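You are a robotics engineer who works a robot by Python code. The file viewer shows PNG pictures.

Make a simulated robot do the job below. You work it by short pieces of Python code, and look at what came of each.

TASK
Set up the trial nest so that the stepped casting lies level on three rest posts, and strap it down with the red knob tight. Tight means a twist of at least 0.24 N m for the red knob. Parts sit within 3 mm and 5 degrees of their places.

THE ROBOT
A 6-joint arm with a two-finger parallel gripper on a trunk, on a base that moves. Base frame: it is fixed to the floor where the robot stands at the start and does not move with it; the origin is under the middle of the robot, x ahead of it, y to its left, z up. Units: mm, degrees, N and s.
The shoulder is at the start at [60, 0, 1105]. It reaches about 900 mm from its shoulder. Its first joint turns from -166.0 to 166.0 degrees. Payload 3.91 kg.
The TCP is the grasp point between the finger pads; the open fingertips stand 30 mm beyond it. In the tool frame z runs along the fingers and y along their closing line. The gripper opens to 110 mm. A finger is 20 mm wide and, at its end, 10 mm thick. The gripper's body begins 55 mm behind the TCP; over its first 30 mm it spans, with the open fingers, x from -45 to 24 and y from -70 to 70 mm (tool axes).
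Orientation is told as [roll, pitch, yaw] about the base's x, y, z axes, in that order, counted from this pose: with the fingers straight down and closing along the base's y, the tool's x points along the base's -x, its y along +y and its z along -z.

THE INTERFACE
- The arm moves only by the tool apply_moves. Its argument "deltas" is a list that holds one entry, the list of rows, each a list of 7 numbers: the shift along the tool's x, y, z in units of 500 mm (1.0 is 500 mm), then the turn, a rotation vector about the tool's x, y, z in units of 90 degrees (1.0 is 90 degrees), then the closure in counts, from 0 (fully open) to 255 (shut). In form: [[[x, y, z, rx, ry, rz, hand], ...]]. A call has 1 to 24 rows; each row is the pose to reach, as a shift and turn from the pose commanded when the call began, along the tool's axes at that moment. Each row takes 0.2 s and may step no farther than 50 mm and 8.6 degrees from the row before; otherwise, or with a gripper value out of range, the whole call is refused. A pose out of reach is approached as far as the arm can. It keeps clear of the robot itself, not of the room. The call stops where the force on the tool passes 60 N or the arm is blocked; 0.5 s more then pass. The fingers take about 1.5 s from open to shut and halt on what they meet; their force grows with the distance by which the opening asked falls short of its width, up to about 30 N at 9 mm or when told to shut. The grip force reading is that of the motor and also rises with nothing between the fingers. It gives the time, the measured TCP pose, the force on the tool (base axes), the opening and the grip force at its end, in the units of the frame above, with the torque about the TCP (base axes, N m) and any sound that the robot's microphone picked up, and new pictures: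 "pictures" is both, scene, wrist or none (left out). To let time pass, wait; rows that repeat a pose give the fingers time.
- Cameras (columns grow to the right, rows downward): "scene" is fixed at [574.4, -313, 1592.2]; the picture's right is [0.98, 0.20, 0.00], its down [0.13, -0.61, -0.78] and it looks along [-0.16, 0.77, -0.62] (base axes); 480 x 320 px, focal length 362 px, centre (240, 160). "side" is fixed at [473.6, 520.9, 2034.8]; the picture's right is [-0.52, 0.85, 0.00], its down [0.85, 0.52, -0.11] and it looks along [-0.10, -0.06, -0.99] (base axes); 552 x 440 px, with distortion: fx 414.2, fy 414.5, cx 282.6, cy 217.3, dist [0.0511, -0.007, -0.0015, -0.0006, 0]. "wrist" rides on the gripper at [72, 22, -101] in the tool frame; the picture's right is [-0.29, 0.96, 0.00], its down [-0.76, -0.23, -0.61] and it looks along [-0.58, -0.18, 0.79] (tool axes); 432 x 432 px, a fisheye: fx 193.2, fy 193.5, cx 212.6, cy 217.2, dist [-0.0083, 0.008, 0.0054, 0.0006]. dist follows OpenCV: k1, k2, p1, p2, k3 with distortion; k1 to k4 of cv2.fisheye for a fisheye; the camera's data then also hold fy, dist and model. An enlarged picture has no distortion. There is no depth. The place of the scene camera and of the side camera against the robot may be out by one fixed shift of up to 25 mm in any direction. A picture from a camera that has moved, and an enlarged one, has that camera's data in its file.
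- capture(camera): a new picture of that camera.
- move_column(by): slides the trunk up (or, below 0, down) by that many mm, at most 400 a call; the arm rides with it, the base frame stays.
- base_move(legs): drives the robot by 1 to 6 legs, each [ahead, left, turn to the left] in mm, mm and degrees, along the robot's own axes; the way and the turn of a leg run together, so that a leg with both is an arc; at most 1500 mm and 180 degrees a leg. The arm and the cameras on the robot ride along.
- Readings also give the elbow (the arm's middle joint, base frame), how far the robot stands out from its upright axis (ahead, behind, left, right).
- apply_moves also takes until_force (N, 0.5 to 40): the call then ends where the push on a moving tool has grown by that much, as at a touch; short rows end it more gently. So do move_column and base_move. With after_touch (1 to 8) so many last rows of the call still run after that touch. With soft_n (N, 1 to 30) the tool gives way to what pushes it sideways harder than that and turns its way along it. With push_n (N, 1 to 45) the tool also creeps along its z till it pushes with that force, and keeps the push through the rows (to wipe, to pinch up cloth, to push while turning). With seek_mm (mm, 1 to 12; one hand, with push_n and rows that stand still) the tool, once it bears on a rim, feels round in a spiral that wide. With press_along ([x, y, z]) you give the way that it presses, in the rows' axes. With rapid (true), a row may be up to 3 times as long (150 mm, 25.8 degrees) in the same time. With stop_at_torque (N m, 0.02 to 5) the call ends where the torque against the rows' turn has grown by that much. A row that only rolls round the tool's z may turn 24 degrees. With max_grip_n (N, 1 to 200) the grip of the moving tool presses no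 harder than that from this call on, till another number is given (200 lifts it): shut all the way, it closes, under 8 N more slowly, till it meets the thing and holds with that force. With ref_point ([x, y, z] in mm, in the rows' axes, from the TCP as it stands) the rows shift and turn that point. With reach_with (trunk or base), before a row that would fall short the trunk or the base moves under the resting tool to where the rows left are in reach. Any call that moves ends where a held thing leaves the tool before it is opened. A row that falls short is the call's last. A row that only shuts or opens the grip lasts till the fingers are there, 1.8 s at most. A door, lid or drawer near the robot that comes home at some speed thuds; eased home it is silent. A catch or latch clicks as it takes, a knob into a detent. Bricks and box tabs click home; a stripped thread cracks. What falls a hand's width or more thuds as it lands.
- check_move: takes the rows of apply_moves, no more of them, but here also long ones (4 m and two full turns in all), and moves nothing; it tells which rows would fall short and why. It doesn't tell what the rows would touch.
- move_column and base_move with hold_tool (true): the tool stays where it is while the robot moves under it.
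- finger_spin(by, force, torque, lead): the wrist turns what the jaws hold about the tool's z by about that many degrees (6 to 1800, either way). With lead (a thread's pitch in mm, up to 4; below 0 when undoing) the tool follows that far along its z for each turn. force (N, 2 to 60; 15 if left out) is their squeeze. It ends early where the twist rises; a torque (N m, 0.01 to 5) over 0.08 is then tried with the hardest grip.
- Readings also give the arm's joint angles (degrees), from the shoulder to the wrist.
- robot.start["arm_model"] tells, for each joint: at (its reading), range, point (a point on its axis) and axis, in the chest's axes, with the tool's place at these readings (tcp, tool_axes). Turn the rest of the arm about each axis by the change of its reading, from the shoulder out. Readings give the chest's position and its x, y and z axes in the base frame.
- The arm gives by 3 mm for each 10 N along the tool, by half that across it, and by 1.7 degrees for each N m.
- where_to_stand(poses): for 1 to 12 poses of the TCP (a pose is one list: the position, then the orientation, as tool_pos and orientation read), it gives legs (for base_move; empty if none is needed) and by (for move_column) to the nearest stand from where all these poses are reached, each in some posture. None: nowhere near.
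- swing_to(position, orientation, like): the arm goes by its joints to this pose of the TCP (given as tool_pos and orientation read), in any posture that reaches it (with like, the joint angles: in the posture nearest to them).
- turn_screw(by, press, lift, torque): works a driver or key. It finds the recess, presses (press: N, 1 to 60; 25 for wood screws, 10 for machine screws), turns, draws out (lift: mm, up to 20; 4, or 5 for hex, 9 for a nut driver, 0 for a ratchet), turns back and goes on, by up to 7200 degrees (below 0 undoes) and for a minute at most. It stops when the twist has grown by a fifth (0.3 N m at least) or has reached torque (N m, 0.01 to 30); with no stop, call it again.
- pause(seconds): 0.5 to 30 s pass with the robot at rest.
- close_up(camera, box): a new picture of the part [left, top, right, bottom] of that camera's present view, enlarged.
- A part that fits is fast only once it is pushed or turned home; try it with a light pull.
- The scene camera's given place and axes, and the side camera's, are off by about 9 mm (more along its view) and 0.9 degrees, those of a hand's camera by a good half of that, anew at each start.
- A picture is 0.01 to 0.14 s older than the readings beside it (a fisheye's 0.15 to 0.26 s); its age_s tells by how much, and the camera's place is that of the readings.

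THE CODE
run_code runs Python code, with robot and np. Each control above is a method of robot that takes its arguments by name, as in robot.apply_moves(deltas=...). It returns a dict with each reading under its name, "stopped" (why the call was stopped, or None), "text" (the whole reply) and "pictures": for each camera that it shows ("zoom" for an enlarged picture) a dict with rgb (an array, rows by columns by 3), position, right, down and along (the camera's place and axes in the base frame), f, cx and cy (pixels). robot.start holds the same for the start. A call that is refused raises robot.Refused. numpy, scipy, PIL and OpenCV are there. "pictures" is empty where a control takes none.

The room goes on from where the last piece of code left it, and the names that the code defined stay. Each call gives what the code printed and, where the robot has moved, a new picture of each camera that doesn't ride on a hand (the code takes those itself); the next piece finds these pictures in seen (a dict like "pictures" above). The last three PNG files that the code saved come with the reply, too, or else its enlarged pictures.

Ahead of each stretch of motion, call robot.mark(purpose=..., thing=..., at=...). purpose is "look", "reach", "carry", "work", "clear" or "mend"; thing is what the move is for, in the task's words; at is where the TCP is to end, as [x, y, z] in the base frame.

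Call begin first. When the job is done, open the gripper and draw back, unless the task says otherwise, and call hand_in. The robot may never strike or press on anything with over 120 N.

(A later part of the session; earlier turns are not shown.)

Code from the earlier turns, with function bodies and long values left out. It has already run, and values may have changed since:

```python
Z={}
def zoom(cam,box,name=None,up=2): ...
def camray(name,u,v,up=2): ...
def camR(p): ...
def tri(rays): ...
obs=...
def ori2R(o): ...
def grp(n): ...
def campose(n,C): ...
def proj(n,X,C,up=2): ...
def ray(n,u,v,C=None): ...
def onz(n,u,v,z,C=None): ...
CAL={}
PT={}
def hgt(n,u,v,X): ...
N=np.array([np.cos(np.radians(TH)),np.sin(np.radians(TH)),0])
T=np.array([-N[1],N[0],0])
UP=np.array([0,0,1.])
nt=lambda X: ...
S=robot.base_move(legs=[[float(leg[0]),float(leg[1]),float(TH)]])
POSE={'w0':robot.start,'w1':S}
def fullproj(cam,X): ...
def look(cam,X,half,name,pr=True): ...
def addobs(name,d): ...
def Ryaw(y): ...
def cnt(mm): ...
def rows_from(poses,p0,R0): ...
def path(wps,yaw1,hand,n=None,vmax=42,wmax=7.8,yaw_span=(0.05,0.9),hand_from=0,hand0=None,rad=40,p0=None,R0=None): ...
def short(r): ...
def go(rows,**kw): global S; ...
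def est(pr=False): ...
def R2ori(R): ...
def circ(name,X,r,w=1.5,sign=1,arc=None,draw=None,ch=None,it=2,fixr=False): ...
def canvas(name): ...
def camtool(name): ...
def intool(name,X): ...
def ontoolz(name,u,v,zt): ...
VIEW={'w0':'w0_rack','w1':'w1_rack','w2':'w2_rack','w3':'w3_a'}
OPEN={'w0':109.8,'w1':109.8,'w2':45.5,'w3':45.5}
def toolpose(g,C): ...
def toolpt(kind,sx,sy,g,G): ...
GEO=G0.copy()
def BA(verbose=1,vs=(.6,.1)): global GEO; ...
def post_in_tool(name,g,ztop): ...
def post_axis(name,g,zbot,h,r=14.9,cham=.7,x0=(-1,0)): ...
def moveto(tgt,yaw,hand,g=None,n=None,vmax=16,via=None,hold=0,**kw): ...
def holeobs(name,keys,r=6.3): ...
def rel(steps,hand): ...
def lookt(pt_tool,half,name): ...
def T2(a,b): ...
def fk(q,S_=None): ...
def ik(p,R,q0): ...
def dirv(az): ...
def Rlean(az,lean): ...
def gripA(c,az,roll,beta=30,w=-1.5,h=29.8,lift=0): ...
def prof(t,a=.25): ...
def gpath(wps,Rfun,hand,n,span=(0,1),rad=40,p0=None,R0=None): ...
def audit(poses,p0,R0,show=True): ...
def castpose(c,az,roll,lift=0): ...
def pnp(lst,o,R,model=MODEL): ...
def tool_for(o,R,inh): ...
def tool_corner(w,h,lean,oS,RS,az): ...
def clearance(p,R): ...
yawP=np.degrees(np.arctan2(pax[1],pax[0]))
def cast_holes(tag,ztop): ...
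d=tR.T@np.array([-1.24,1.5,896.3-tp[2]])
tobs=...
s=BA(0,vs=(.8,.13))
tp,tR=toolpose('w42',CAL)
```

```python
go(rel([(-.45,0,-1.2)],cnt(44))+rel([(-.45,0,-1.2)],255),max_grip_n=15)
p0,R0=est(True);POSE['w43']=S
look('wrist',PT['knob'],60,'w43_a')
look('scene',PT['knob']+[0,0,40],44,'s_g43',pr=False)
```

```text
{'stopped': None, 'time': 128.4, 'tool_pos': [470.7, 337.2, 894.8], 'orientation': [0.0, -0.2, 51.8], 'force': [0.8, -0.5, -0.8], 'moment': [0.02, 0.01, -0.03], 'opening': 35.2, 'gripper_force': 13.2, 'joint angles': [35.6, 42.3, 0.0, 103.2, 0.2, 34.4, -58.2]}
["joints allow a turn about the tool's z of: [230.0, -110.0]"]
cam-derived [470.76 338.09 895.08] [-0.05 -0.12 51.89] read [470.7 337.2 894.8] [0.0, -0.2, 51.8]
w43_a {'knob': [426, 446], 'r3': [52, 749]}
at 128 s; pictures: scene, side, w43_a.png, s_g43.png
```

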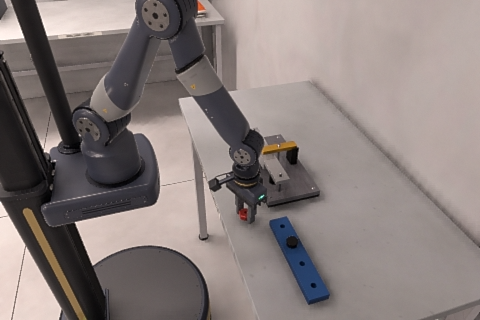

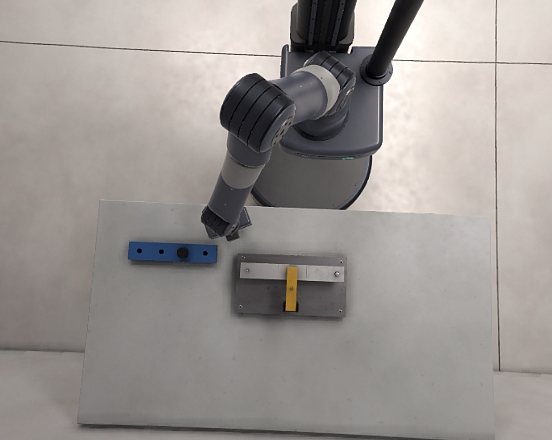

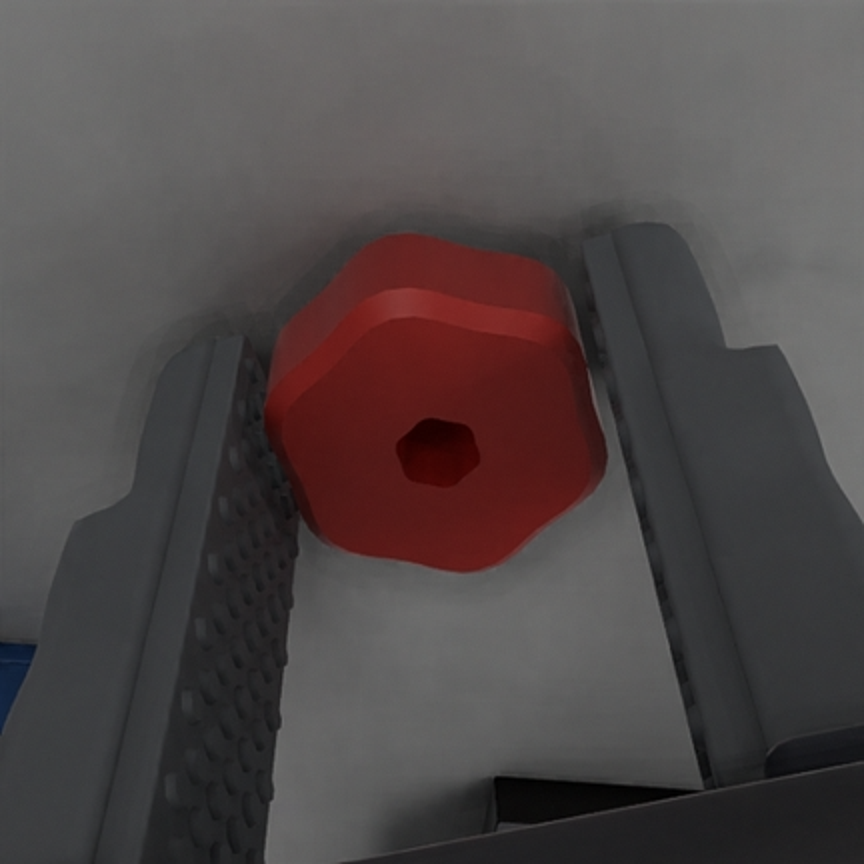

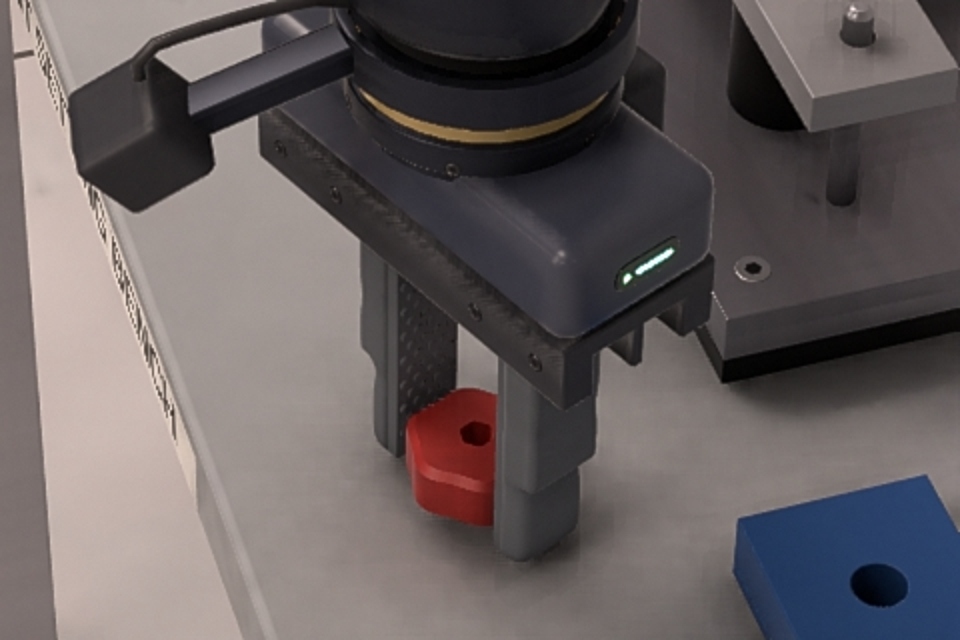

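```python
zk=p0[2]-PT['knob'][2]+0.4;kt=ontoolz('w43_a',438.5,453,zk);print('knob top in tool',kt)
zkb=zk+PT['knob'][2]-(PT['h2'][2]-23.3);print('bottom',zkb)
yawN=yawP+30
tgt=PT['stud']+[0,0,zkb+10]-Ryaw(yawN)@np.r_[kt[:2],0]-1.5*T;print(tgt)
rows,poses=path([np.r_[p0[:2],1020],np.r_[tgt[:2],1030],tgt],yawN,255,rad=60,p0=p0,R0=R0,vmax=34,yaw_span=(.1,.92),wmax=8.2)
for p,R,_ in poses:print(nt(p).round(),R2ori(R)[2].round(),end='; ')
print(robot.check_move(deltas=[rows])['text'])
robot.mark(purpose='carry',thing='red knob to the stud',at=tgt.round().tolist())
go(rows,max_grip_n=25);est(True);POSE['w44']=S;VIEW['w44']='w44_a';OPEN['w44']=S['opening']
p_,R_=est()
look('wrist',p_+R_@[10,0,40],85,'w44_a')
look('scene',PT['stud']+[0,0,40],44,'s_g44',pr=False)
```

```text
knob top in tool [-0.6  -0.   12.32]
bottom 34.5689009429459
[ 529.53  560.45 1004.49]
[575.  68. 898.] 52.0; [575.  68. 906.] 52.0; [575.  68. 921.] 54.0; [575.  68. 941.] 60.0; [575.  68. 966.] 68.0; [579.  72. 991.] 76.0; [ 590.   83. 1011.] 84.0; [ 606.  100. 1021.] 91.0; [ 624.  119. 1023.] 99.0; [ 641.  137. 1024.] 107.0; [ 659.  156. 1025.] 115.0; [ 677.  175. 1026.] 122.0; [ 695.  193. 1027.] 130.0; [ 712.  211. 1027.] 138.0; [ 725.  225. 1024.] 145.0; [ 733.  234. 1016.] 149.0; [ 734.  235. 1007.] 149.0; [ 734.  235. 1004.] 149.0; every row is in reach
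{'stopped': None, 'time': 132.4, 'tool_pos': [529.2, 559.4, 1004.6], 'orientation': [0.0, -0.2, 149.2], 'force': [-0.1, -0.5, -0.3], 'moment': [0.0, 0.02, 0.02], 'opening': 35.2, 'gripper_force': 23.7, 'joint angles': [7.4, 39.1, 0.0, 81.3, 0.3, 59.7, -127.3]}
["joints allow a turn about the tool's z of: [300.0, -40.0]"]
cam-derived [ 527.22  560.19 1005.49] [  0.13  -0.27 149.19] read [ 529.2  559.4 1004.6] [0.0, -0.2, 149.2]
w44_a {'scrC': [536, 776], 'scrD': [203, 720], 'h1': [685, 139], 'h2': [577, 440], 'h3': [504, 641], 'stud': [439, 533], 'cB': [102, 862], 'c1': [141, 834], 'c2': [43, 831], 'pl4': [162, 741], 'n5': [766, 394], 'n6': [589, 349], 'n7': [630, 668], 'n8': [487, 640]}
at 132 s; pictures: scene, side, w44_a.png, s_g44.png
```

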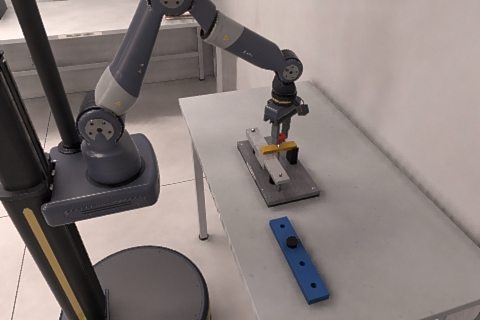

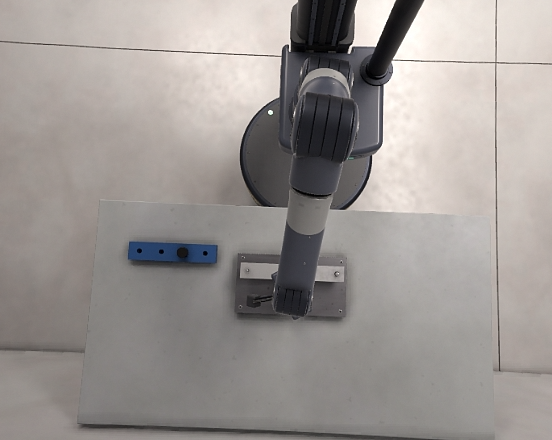

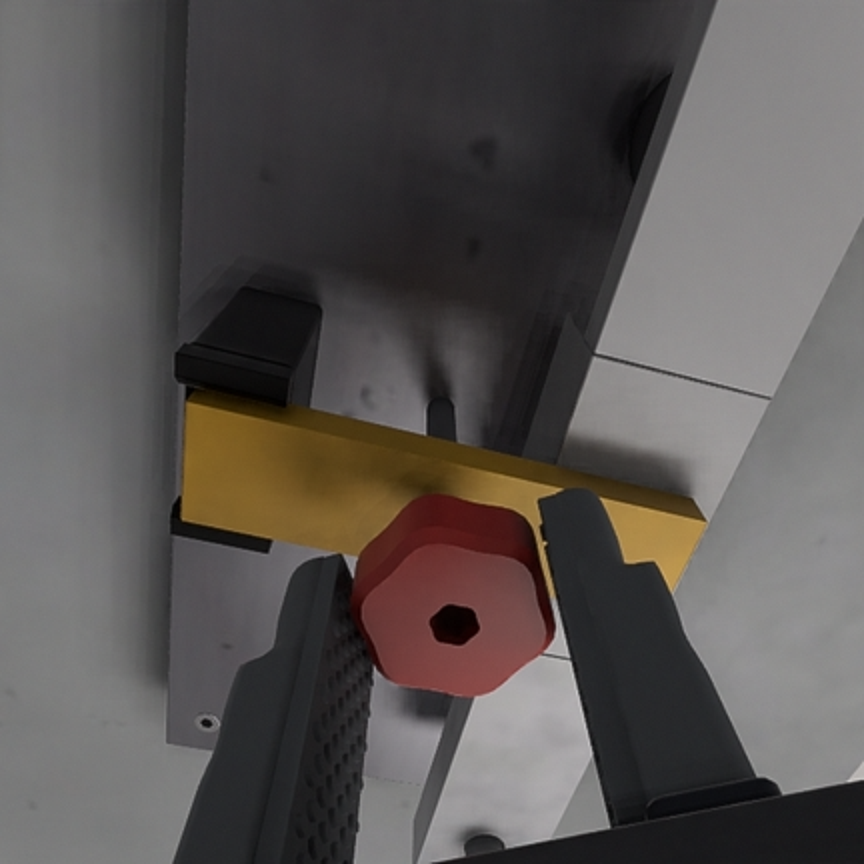

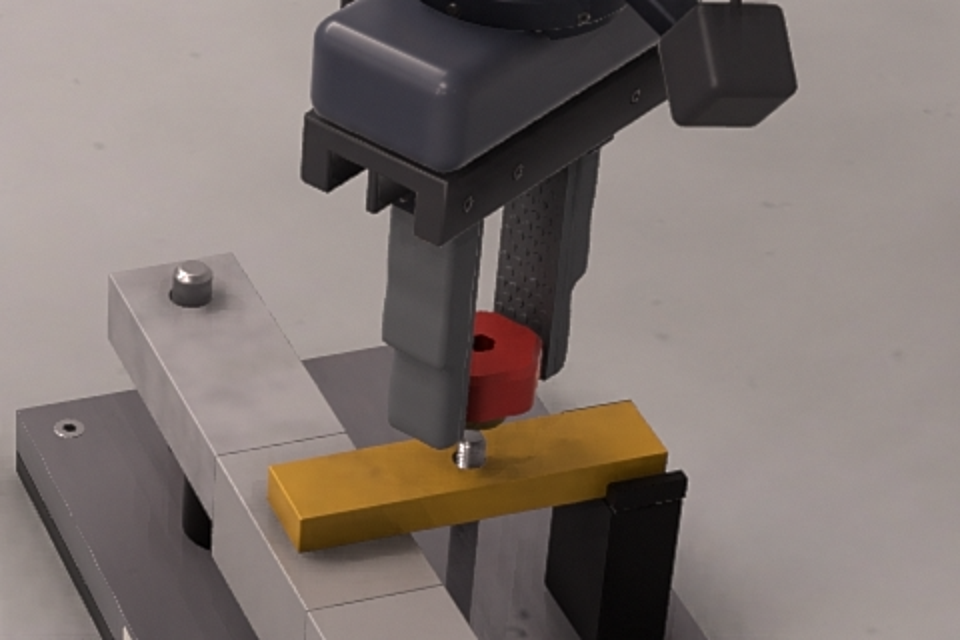

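```python
for k,o_ in {'y1':[('t_g41',503,140),('s_g41',232,414),('w44_a',707,520)],'y3':[('t_g41',476,740),('s_g41',774,314),('w44_a',186,402)],'y4':[('t_g41',617,745),('s_g41',720,238),('w44_a',181,521)]}.items():obs[k]=o_
addobs('w44_a',{'n5':(772,398),'n6':(594,353),'scrD':(207,722),'pl4':(167,742)})
addobs('t_g41',{'stud':(559,443)});addobs('s_g41',{'stud':(485,290)})
tobs+=[('s_g44','w44','o',1,1,468,204),('s_g44','w44','i',1,1,517,172),('s_g44','w44','o',1,-1,636,96)]
s=BA(0,vs=(.8,.15));print(CAL['w44'],s.cost)
tp,tR=toolpose('w44',CAL);print(tp,R2ori(tR),'stud in tool',(PT['stud']-tp)@tR)
X,e=T2(('w44_a',454,624.5),('s_g44',483,343));print('knob top',(X-tp)@tR,e,ontoolz('w44_a',454,624.5,zk),'vs stud',nt(X)-nt(PT['stud']))
print([(n,np.round(proj(n,PT['stud'],CAL)-[u,v],1).tolist()) for n,u,v in obs['stud']])
```

```text
[ 0.84 -0.26 -0.89  0.15 -0.12 -0.09] 262.01541898452126
[ 528.36  560.27 1004.63] [ -0.06  -0.24 149.1 ] stud in tool [-0.84 -1.48 44.61]
knob top [ 0.45 -0.02 11.67] [0.39 0.39] [ 1.08 -0.66 12.32] vs stud [-0.57 -1.99 32.93]
[('t_plate1', [1.0, -0.5]), ('s_plate1', [0.3, -0.2]), ('w1_plate', [-0.4, 1.0]), ('w15_d', [0.1, 0.2]), ('t_g41', [-0.9, 0.5]), ('s_g41', [-0.6, 0.4])]
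at 132 s; pictures: none, as the robot has not moved
```

```python
for k in['y1','y3','y4','n5','n6','scrD','pl4']:print(k,nt(PT[k]),[(n,np.round(proj(n,PT[k],CAL)-[u,v],1).tolist()) for n,u,v in obs[k] if n[:3] in('w44','t_g','s_g')])
look('wrist',tp+tR@[0,0,12],60,'w44_b',pr=False)
print({k:Z['w44_b'][k] for k in('f','cx','cy')},{k:Z['w43_a'][k] for k in('f','cx','cy')})
look('scene',PT['stud']+[0,0,18],20,'s_g44b',pr=False)
```

```text
y1 [679.3  224.49 951.68] [('t_g41', [-0.3, 0.6]), ('s_g41', [-0.2, 0.5]), ('w44_a', [0.8, 2.2])]
y3 [788.86 224.46 951.88] [('t_g41', [0.5, -1.6]), ('s_g41', [0.5, 0.1]), ('w44_a', [-3.3, -0.8])]
y4 [788.85 250.35 951.89] [('t_g41', [-0.2, -0.1]), ('s_g41', [-0.8, 0.1]), ('w44_a', [-2.7, -0.3])]
n5 [672.87 200.19 939.56] [('t_g37', [-0.3, 1.2]), ('s_g37', [-0.7, -0.0]), ('w44_a', [0.3, 0.5])]
n6 [712.03 200.41 939.57] [('t_g37', [0.1, -1.1]), ('s_g37', [1.7, 0.0]), ('w44_a', [0.4, 0.4])]
scrD [791.79 372.25 884.17] [('w44_a', [-0.2, 0.7])]
pl4 [806.43 386.86 883.97] [('w44_a', [-0.7, 1.2])]
{'f': 636.7, 'cx': 202.6, 'cy': 269.8} {'f': 637.4, 'cx': 202.8, 'cy': 266.0}
at 132 s; pictures: w44_b.png, s_g44b.png
```

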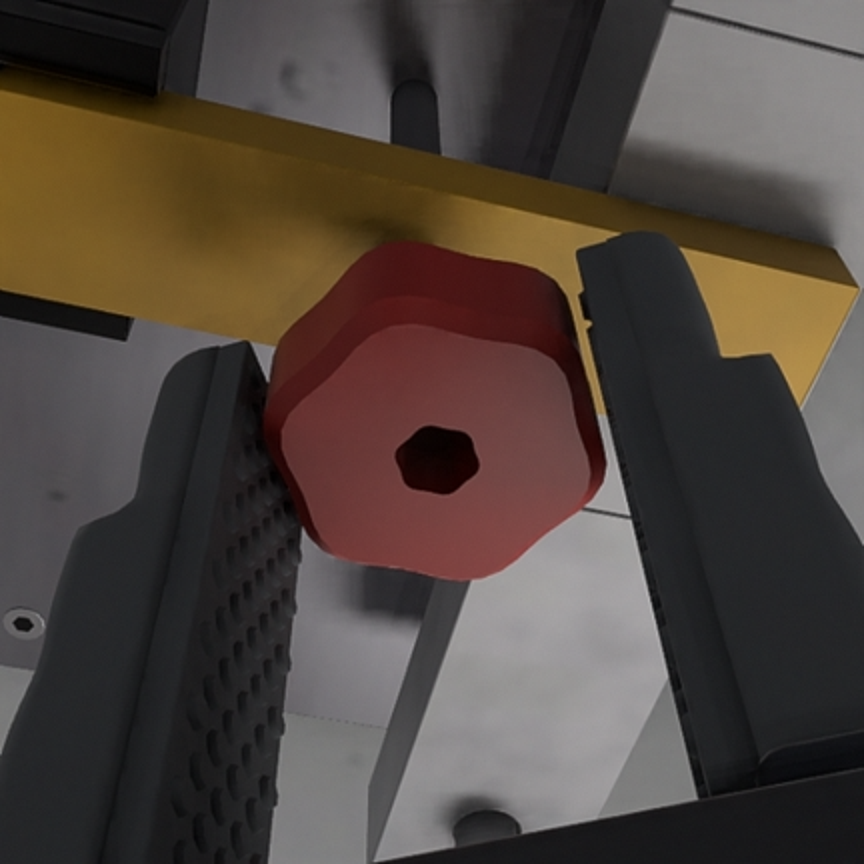

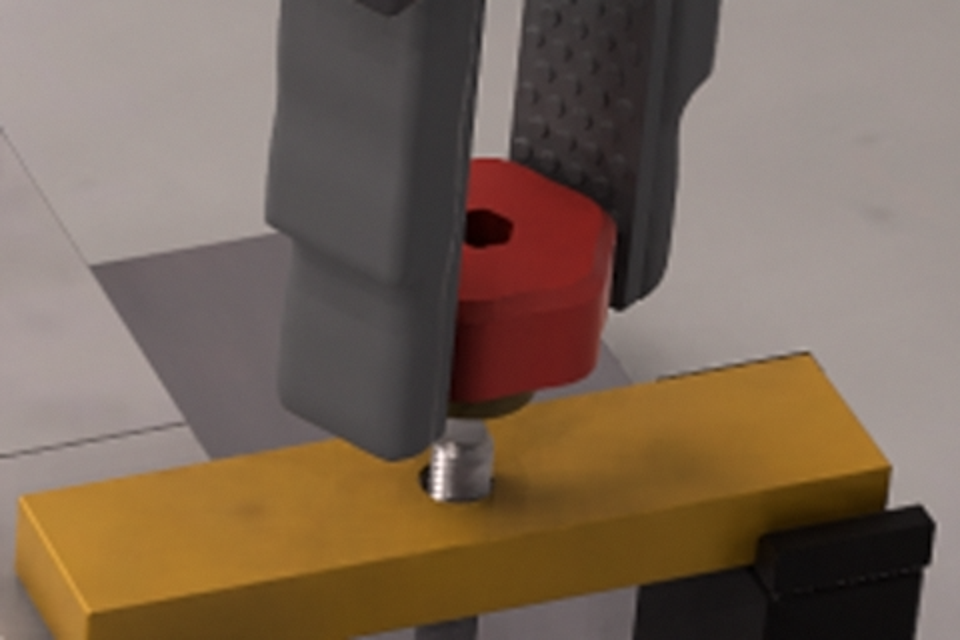

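```python
tobs[-1]=('s_g44','w44','i',1,-1,636,96)
s=BA(0,vs=(.8,.15));print(CAL['w44'],s.cost)
def ontoolz2(name,g,u,v,zt):
    tp,tR=toolpose(g,CAL);o,d=ray(name,u,v);o=(o-tp)@tR;d=d@tR;return o+d*(zt-o[2])/d[2]
tp,tR=toolpose('w44',CAL);print(tp,R2ori(tR),'stud in tool',(PT['stud']-tp)@tR)
X,e=T2(('w44_b',437.5,460),('s_g44b',487,228));print('knob top',(X-tp)@tR,e,ontoolz2('w44_b','w44',437.5,460,zk),'vs stud',nt(X)-nt(PT['stud']))
print('shift in tool',(PT['stud']-X+UP*(X-PT['stud'])[2])@tR)
```

```text
[ 1.06 -0.28 -0.62  0.14 -0.09 -0.1 ] 177.90979117588103
[ 528.53  560.26 1004.93] [ -0.04  -0.27 149.09] stud in tool [-0.97 -1.39 44.9 ]
knob top [ 0.3   0.02 11.91] [0.44 0.44] [-0.5  -0.02 12.32] vs stud [-0.52 -1.95 32.98]
shift in tool [-1.43 -1.43  0.01]
at 132 s; pictures: none, as the robot has not moved
```

```python
robot.mark(purpose='carry',thing='red knob onto the stud',at=[528,562,994])
dx,dy=-.7,-1.35
go(rel([(dx*.6,dy*.6,1.5),(dx,dy,3.5)]+[(dx,dy,z) for z in(6,8,10,11.5,13,14.5,16)],255),until_force=4)
est(True);POSE['w45']=S;VIEW['w45']='w45_a';OPEN['w45']=S['opening']
p_,R_=est()
look('wrist',p_+R_@[10,0,40],85,'w45_a')
look('scene',PT['stud']+[0,0,40],44,'s_g45',pr=False)
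```

```text
{'stopped': "stopped in row 8: the force on the tool changed by as much as was asked; the commanded pose now lies on the row's line, as far along as the tool got", 'time': 134.5, 'tool_pos': [529.7, 562.6, 992.6], 'orientation': [0.0, -0.3, 149.2], 'force': [-0.2, 1.5, -0.6], 'moment': [0.03, 0.0, 0.0], 'opening': 35.2, 'gripper_force': 23.3, 'joint angles': [7.2, 40.2, 0.0, 81.7, 0.3, 58.2, -127.1]}
["joints allow a turn about the tool's z of: [300.0, -40.0]", "stopped in row 8: the force on the tool changed by as much as was asked; the commanded pose now lies on the row's line, as far along as the tool got"]
cam-derived [528.04 563.   993.89] [ -0.03  -0.22 149.19] read [529.7 562.6 992.6] [0.0, -0.3, 149.2]
w45_a {'scrC': [547, 795], 'scrD': [203, 738], 'h1': [714, 133], 'h2': [594, 450], 'h3': [515, 657], 'stud': [454, 555], 'c1': [139, 854], 'c2': [38, 851], 'pl4': [161, 759], 'n5': [803, 406], 'n6': [614, 358], 'n7': [651, 691], 'n8': [501, 663], 'y1': [733, 537], 'y3': [174, 409], 'y4': [170, 535]}
at 134 s; pictures: scene, side, w45_a.png, s_g45.png
```

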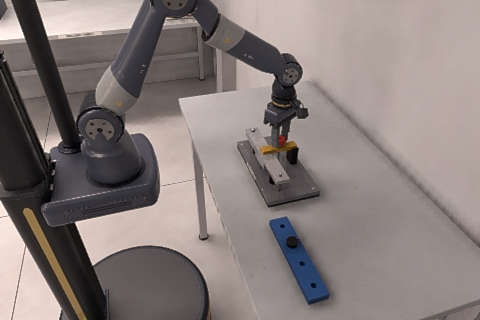

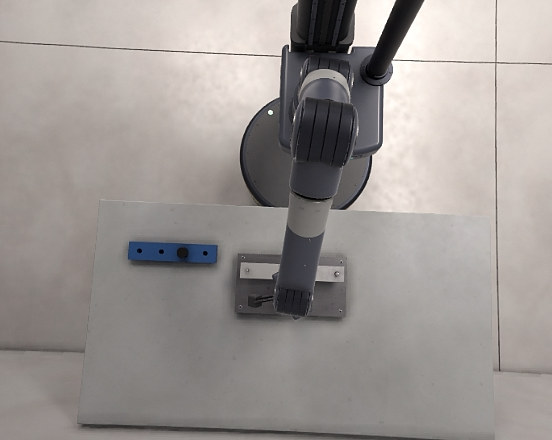

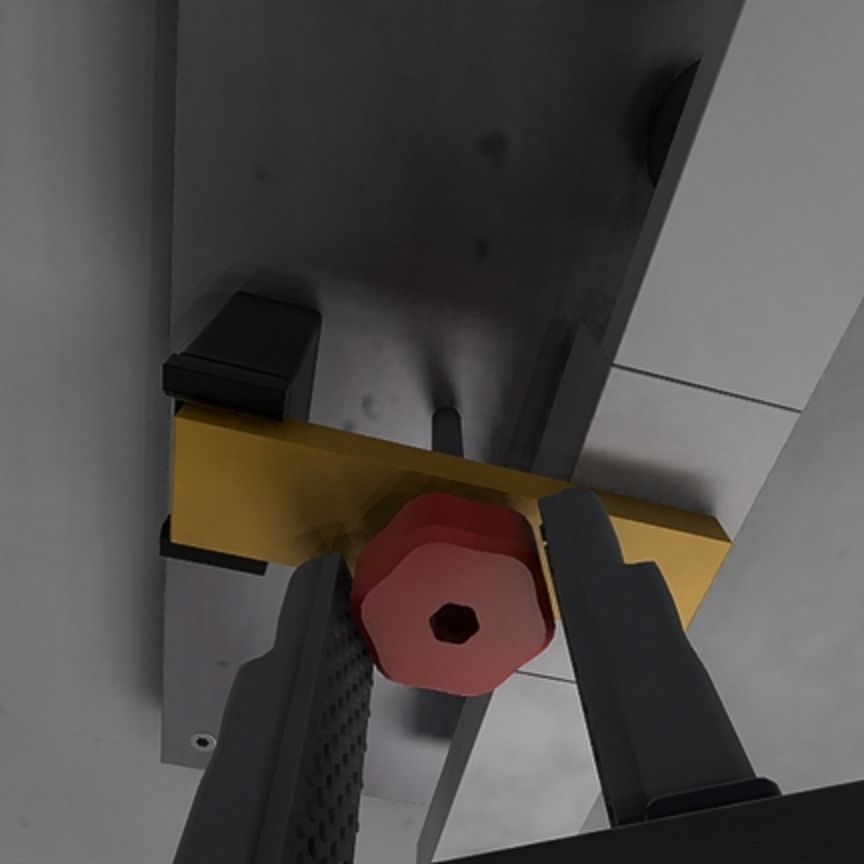

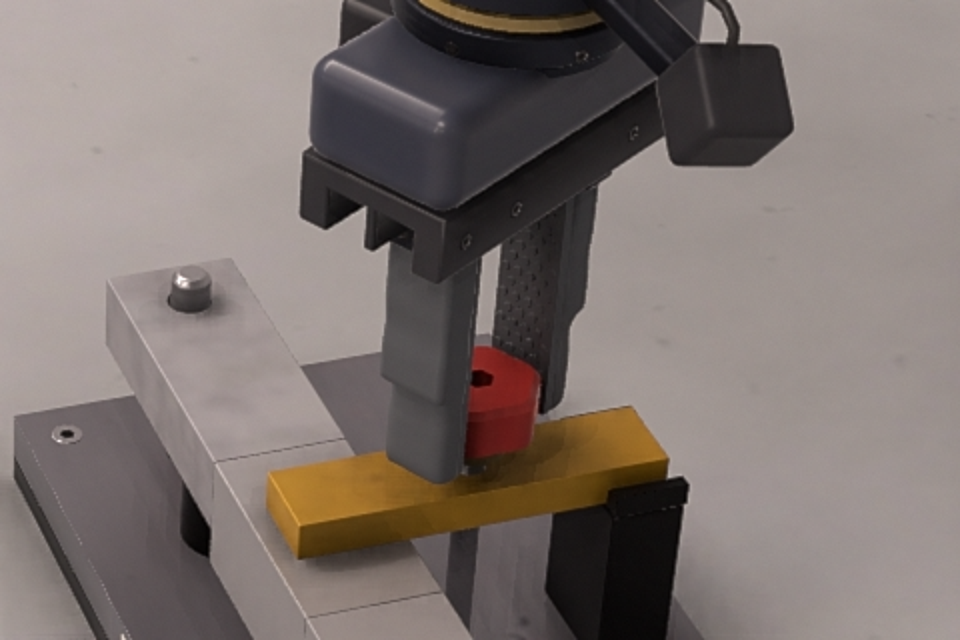

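```python
addobs('w45_a',{'n5':(802,411),'n6':(612,365),'scrD':(203,742),'pl4':(161,762),'y1':(732,543),'y3':(175,416),'y4':(171,541)})
tobs+=[('s_g45','w45','o',1,1,466,242),('s_g45','w45','i',1,1,516,209),('s_g45','w45','i',1,-1,634,132)]
s=BA(0,vs=(.8,.15));print(CAL['w45'],s.cost)
tp,tR=toolpose('w45',CAL);print(tp,R2ori(tR),'stud in tool',(PT['stud']-tp)@tR,'knob',ontoolz2('w45_a','w45',454,623.5,zk),zkb)
```

```text
[ 0.61 -0.55 -0.35 -0.08 -0.05 -0.03] 181.05709115758287
[528.77 562.33 993.41] [  0.02  -0.13 149.15] stud in tool [-0.26  0.42 33.42] knob [-0.26 -0.06 12.32] 34.5689009429459
at 134 s; pictures: none, as the robot has not moved
```

```python
ang=[8,24,44,66,88,110,132,154,176,198,220,242,262,277,285]
rows=rel([(0,0,0,0,0,a) for a in ang],255)
print(robot.check_move(deltas=[rows])['text'])
robot.mark(purpose='work',thing='red knob, start it on the thread',at=[529,562,992])
go(rows,push_n=4,stop_at_torque=0.15)
est(True);POSE['w46']=S;VIEW['w46']='w46_a';OPEN['w46']=S['opening']
p_,R_=est()
look('wrist',p_+R_@[10,0,40],85,'w46_a')
look('scene',PT['stud']+[0,0,40],44,'s_g46',pr=False)
```

```text
every row is in reach
{'stopped': None, 'time': 138.1, 'tool_pos': [528.9, 562.6, 993.2], 'orientation': [0.0, -0.1, -136.0], 'force': [0.4, 1.8, 3.3], 'moment': [0.06, 0.03, -0.03], 'opening': 35.2, 'gripper_force': 23.2, 'joint angles': [7.1, 40.3, 0.0, 81.7, 0.0, 58.0, 158.4]}
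["joints allow a turn about the tool's z of: [10.0, -330.0]"]
cam-derived [528.19 562.24 993.26] [  -0.02   -0.04 -135.89] read [528.9 562.6 993.2] [0.0, -0.1, -136.0]
w46_a {'scrA': [858, 633], 'scrC': [37, 653], 'h1': [688, 550], 'h2': [443, 557], 'h3': [201, 563], 'stud': [446, 560], 'n5': [589, 724], 'n6': [605, 597], 'n7': [306, 731], 'n8': [284, 604], 'y1': [499, 740], 'y3': [522, 222], 'y4': [356, 227]}
at 138 s; pictures: scene, side, w46_a.png, s_g46.png
```

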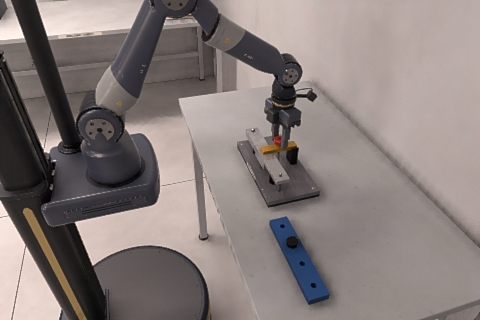

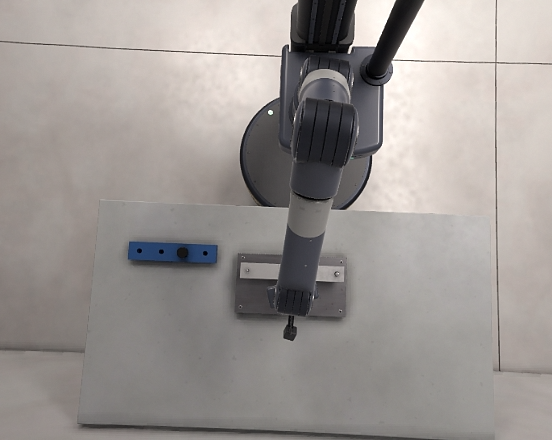

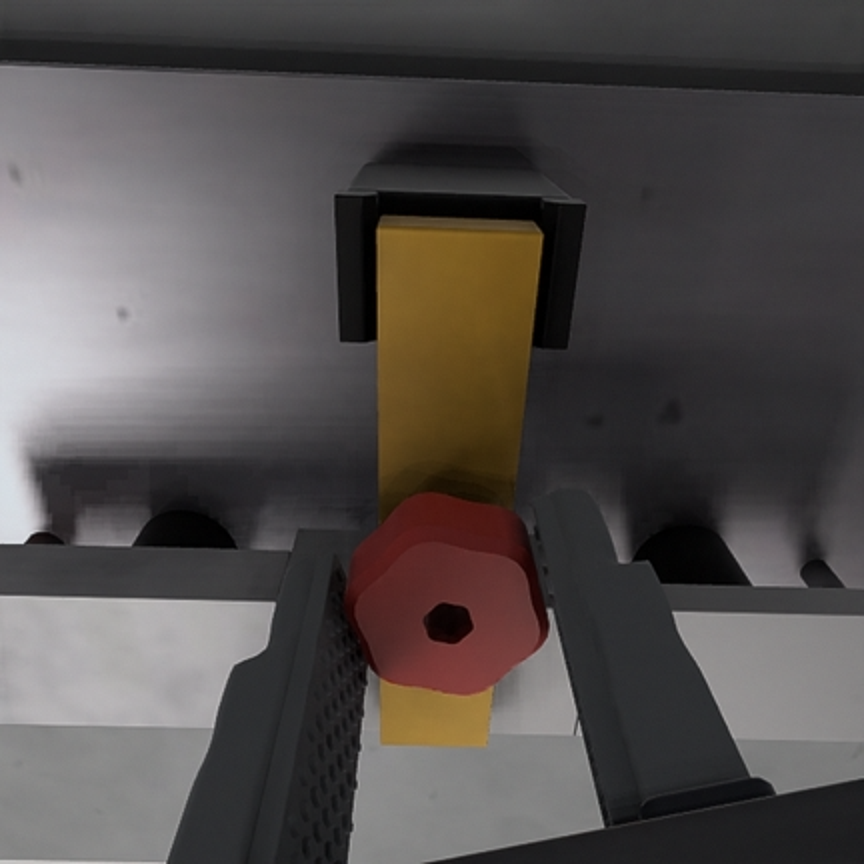

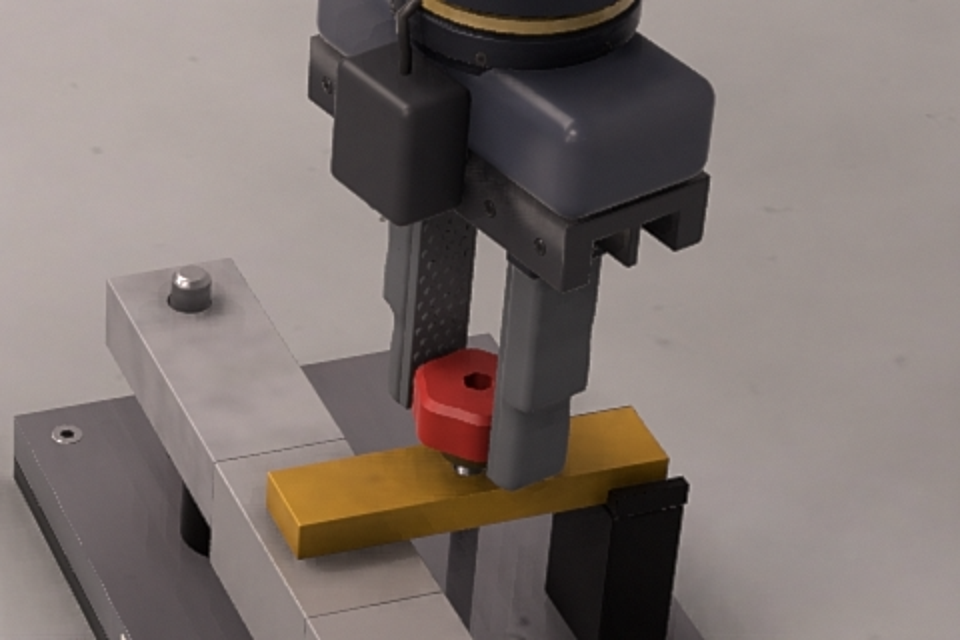

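```python
addobs('w46_a',{'y1':(486,746),'y3':(543,235),'y4':(376,229)})
tobs+=[('s_g46','w46','o',-1,1,540,245),('s_g46','w46','i',-1,1,489,208),('s_g46','w46','o',-1,-1,326,85)]
print(Z['w46_a']['cx'],Z['w45_a']['cx'])
for lab in (1,-1):
    tp,tR=toolpose('w46',CAL)
    print(lab,[proj('s_g46',tp+tR@toolpt(k,sx,lab*sy,'w46',GEO),CAL).round().tolist() for k,sx,sy in[('o',-1,1),('i',-1,1),('o',-1,-1)]])
robot.mark(purpose='work',thing='red knob, light pull to check the thread',at=[529,562,995])
go(rel([(0,0,-1),(0,0,-2),(0,0,-2.8),(0,0,-2.8),(0,0,-2.8)],255))
est(True)
look('scene',PT['stud']+[0,0,40],44,'s_g47',pr=False)
```

```text
214.6 217.6
1 [[537.0, 246.0], [486.0, 208.0], [323.0, 84.0]]
-1 [[323.0, 84.0], [369.0, 119.0], [537.0, 246.0]]
{'stopped': None, 'time': 139.1, 'tool_pos': [528.9, 562.6, 993.2], 'orientation': [0.0, -0.1, -136.0], 'force': [2.9, 2.7, -3.9], 'moment': [0.03, -0.04, -0.02], 'opening': 35.2, 'gripper_force': 23.2, 'joint angles': [7.1, 40.2, 0.0, 81.9, 0.0, 57.9, 158.4]}
['mean force: [3.86, 2.15, -3.18]', "joints allow a turn about the tool's z of: [10.0, -330.0]"]
cam-derived [528.16 562.25 993.31] [  -0.     -0.   -135.88] read [528.9 562.6 993.2] [0.0, -0.1, -136.0]
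at 139 s; pictures: scene, side, s_g47.png
```

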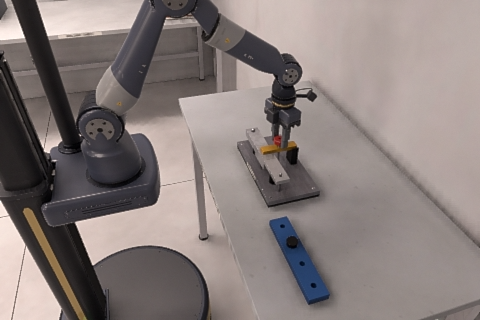

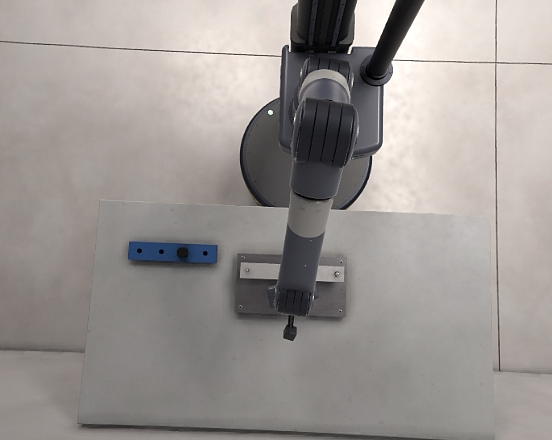

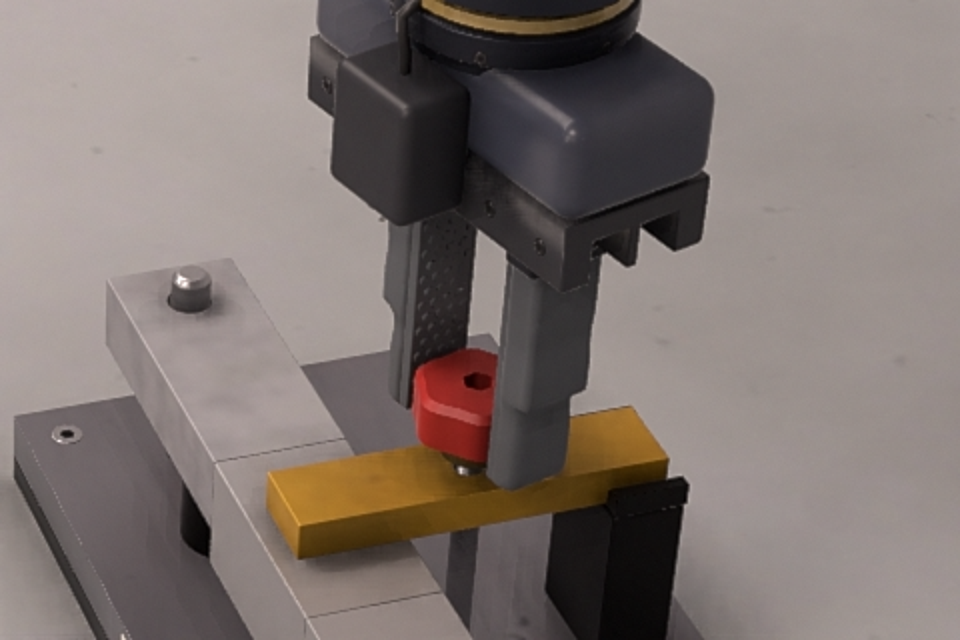

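```python
p0,R0=est();d=R0.T@(0.5*N-1.4*UP)
robot.mark(purpose='work',thing='red knob, screw down tight',at=[529,562,986])
go(rel([d],255),max_grip_n=200)
S=robot.finger_spin(by=1800,lead=1.25,force=15,torque=0.36);short(S)
est(True)
look('scene',PT['stud']+[0,0,40],44,'s_g48',pr=False)
```

```text
{'stopped': None, 'time': 139.8, 'tool_pos': [528.9, 562.6, 993.2], 'orientation': [0.0, 0.0, -136.1], 'force': [4.2, 3.7, -1.3], 'moment': [0.02, 0.06, 0.07], 'opening': 34.6, 'gripper_force': 29.5, 'joint angles': [7.1, 40.2, 0.0, 81.9, 0.1, 57.8, 158.5]}
["joints allow a turn about the tool's z of: [10.0, -330.0]"]
{'stopped': None, 'time': 198.0, 'tool_pos': [527.6, 562.7, 989.1], 'orientation': [-0.1, 1.0, -126.7], 'force': [0.1, 0.4, -0.9], 'moment': [0.03, -0.01, 0.0], 'opening': 54.7, 'gripper_force': 0.1, 'joint angles': [7.2, 40.2, 0.0, 82.5, 0.7, 56.5, 148.7]}
['mean force: [0.23, -0.01, -0.34]', 'fingers rolled: 890.0', 'strokes: 6']
cam-derived [526.9  563.67 990.54] [  -0.14    0.82 -126.84] read [527.6 562.7 989.1] [-0.1, 1.0, -126.7]
at 198 s; pictures: scene, side, s_g48.png
```

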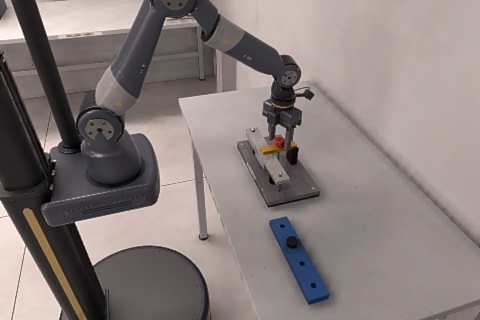

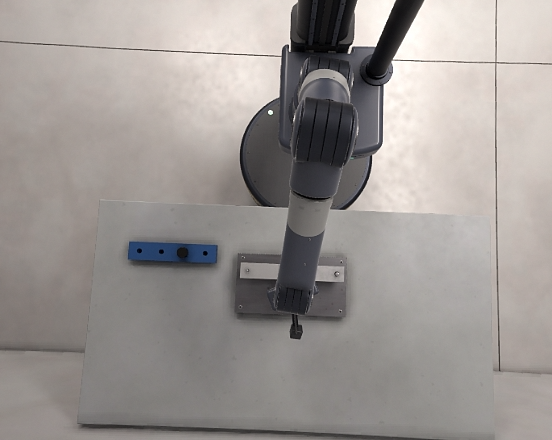

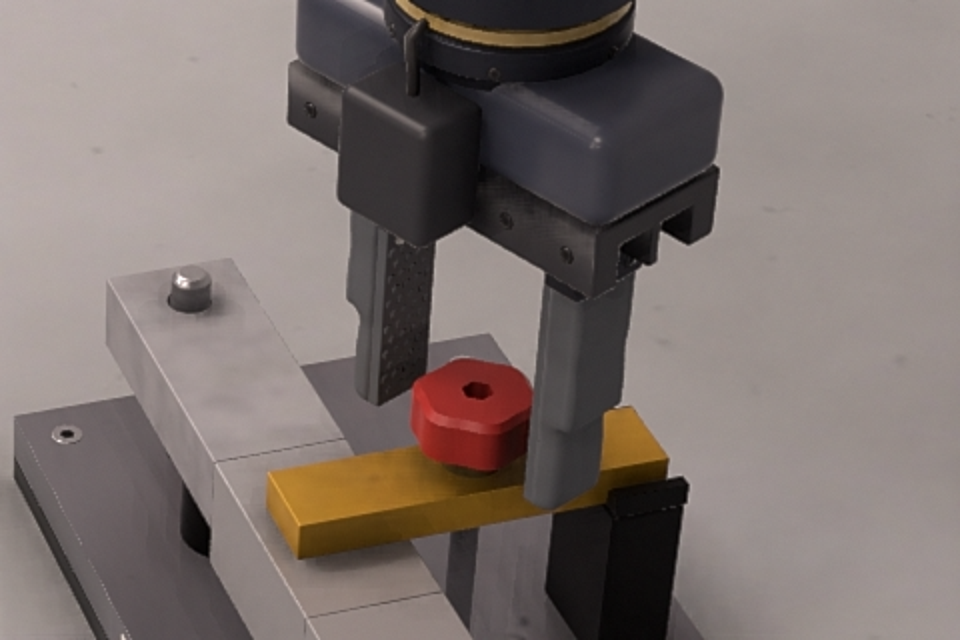

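```python
print(S['text'])
POSE['w48']=S;VIEW['w48']='w48_a';OPEN['w48']=S['opening']
p_,R_=est()
look('wrist',p_+R_@[10,0,40],85,'w48_a')
X=onz('s_g48',477,391,977);o,d=ray('s_g48',477,391);t=np.dot(PT['stud'][:2]-o[:2],d[:2])/np.dot(d[:2],d[:2]);print('knob top z',(o+t*d)[2],'gap',(o+t*d)[2]-22.3-951.8)
o,d=ray('s_g46',478,381);t=np.dot(PT['stud'][:2]-o[:2],d[:2])/np.dot(d[:2],d[:2]);print('before',(o+t*d)[2])
```

```text
time: 198.0
tool_pos: [527.6, 562.7, 989.1]
orientation: [-0.1, 1.0, -126.7]
force: [0.1, 0.4, -0.9]
mean force: [0.23, -0.01, -0.34]
moment: [0.03, -0.01, 0.0]
opening: 54.7
gripper_force: 0.1
joint angles: [7.2, 40.2, 0.0, 82.5, 0.7, 56.5, 148.7]
elbow: [281.5, 458.2, 1401.3]
trunk travel left (down, up): [-545.0, 45.0]
robot x, y, heading: [31.9, 344.6, 29.6]
stands out: [637.0, 296.0, 296.0, 296.0]
chest position: [31.5, 350.2, 1105.2]
chest axes: [[0.8708, 0.4917, -0.0009], [-0.4917, 0.8708, -0.0003], [0.0006, 0.0007, 1.0]]
fingers rolled: 890.0
strokes: 6
w48_a {'scrA': [806, 695], 'h1': [662, 593], 'h2': [424, 566], 'h3': [175, 536], 'stud': [452, 569], 'knob': [795, 863], 'pl1': [830, 727], 'n5': [553, 751], 'n6': [591, 627], 'n7': [268, 723], 'n8': [269, 590], 'y1': [467, 756], 'y3': [585, 245], 'y4': [420, 220]}
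knob top z 977.1310908458115 gap 3.0310908458116046
before 980.4728105863798
at 198 s; pictures: w48_a.png
```

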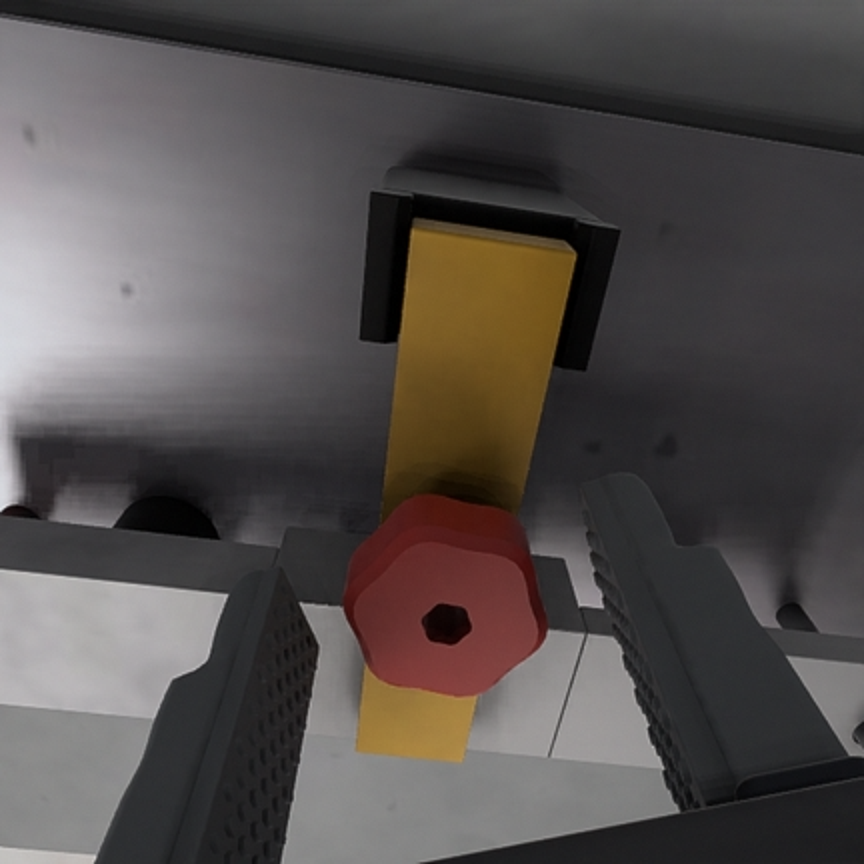

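```python
robot.mark(purpose='work',thing='red knob, screw down tight',at=[528,562,986])
S=robot.finger_spin(by=1300,lead=1.25,force=15,torque=0.36);short(S)
est(True)
look('scene',PT['stud']+[0,0,40],44,'s_g49',pr=False)
p_,R_=est()
look('wrist',p_+R_@[10,0,40],85,'w49_a',pr=False)
```

```text
{'stopped': None, 'time': 259.5, 'tool_pos': [528.0, 562.9, 988.0], 'orientation': [0.4, 0.5, -126.8], 'force': [0.3, 0.0, -0.4], 'moment': [-0.02, 0.01, -0.03], 'opening': 54.7, 'gripper_force': 0.0, 'joint angles': [7.1, 40.4, 0.0, 82.4, 0.2, 56.6, 149.0]}
['mean force: [0.16, 0.2, -0.13]', 'fingers rolled: 900.0', 'strokes: 6']
cam-derived [527.24 561.67 988.55] [   0.15    0.48 -126.83] read [528.  562.9 988. ] [0.4, 0.5, -126.8]
at 260 s; pictures: scene, side, s_g49.png, w49_a.png
```

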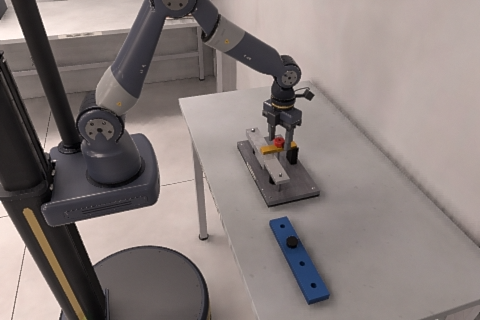

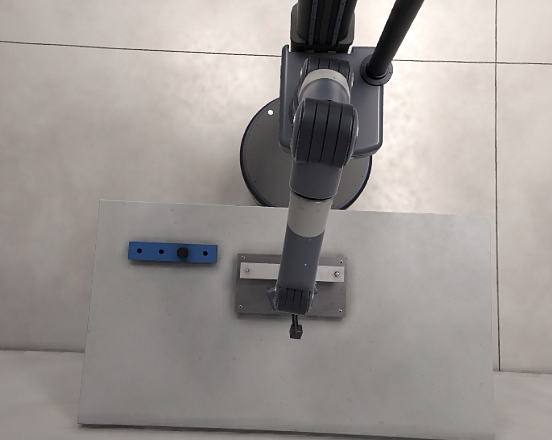

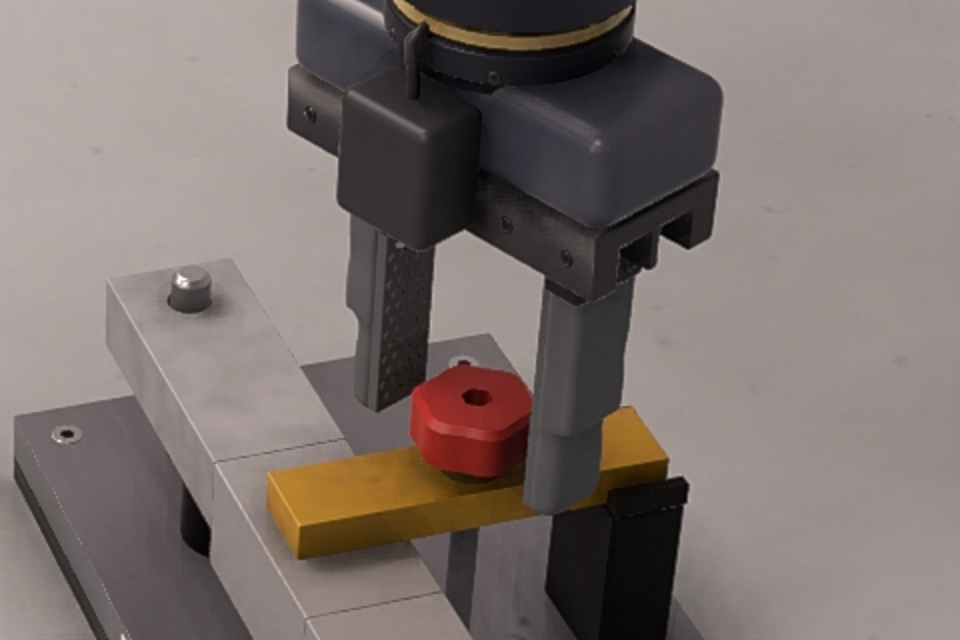

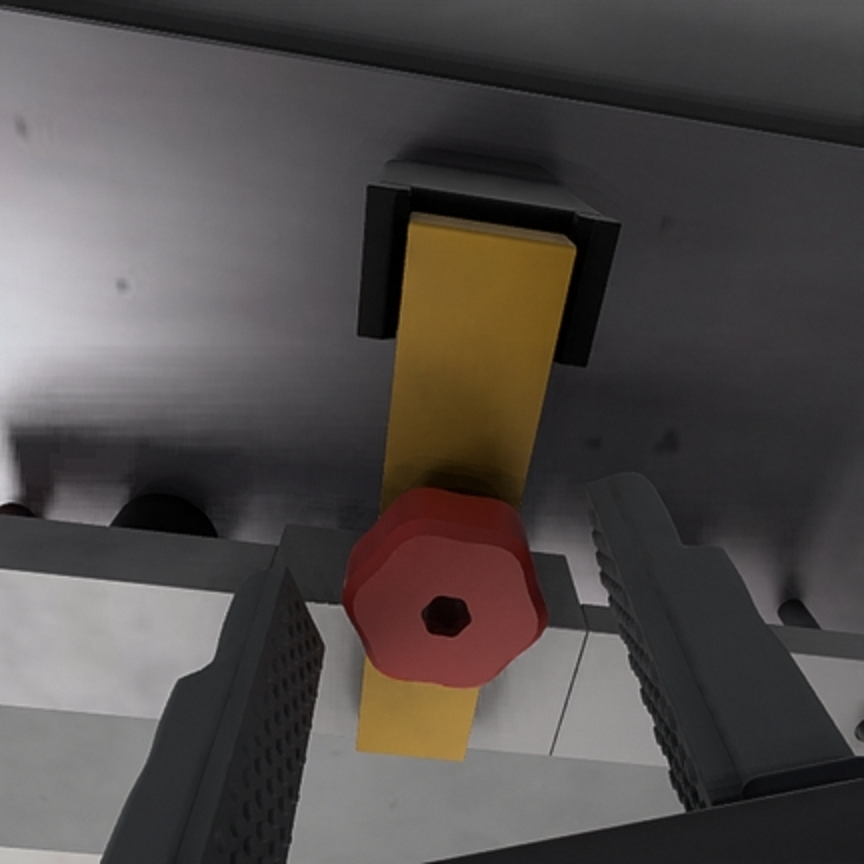

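```python
def knobz(name,uv):
    o,d=ray(name,*uv);t=np.dot(PT['stud'][:2]-o[:2],d[:2])/np.dot(d[:2],d[:2]);return (o+t*d)[2]
def holec(name,z0):
    im=Z[name]['rgb'].astype(float);u,v=proj(name,np.r_[PT['stud'][:2],z0],CAL,up=1)
    yy,xx=np.mgrid[:im.shape[0],:im.shape[1]];rpx=Z[name]['f']*7/1080
    near=np.hypot(xx+.5-u,(yy+.5-v)*1.3)<rpx;R_=im[...,0];hi=np.percentile(R_[near],85);lo=np.percentile(R_[near],5)
    w=np.clip((hi*.85-R_)/(hi*.85-lo*1.6),0,1)*near
    return 2*((w*(xx+.5)).sum()/w.sum()),2*((w*(yy+.5)).sum()/w.sum())
for n,z0 in[('s_g46',980.4),('s_g48',977.1),('s_g49',974.7)]:
    uv=holec(n,z0);print(n,np.round(uv,1),knobz(n,uv))
look('scene',PT['stud']+[0,0,3],16,'s_g49b',pr=False)
```

```text
s_g46 [480.  379.4] 981.0640743019517
s_g48 [477.5 389.9] 977.4970125150328
s_g49 [476.6 397.3] 975.0407762832324
at 260 s; pictures: s_g49b.png
```

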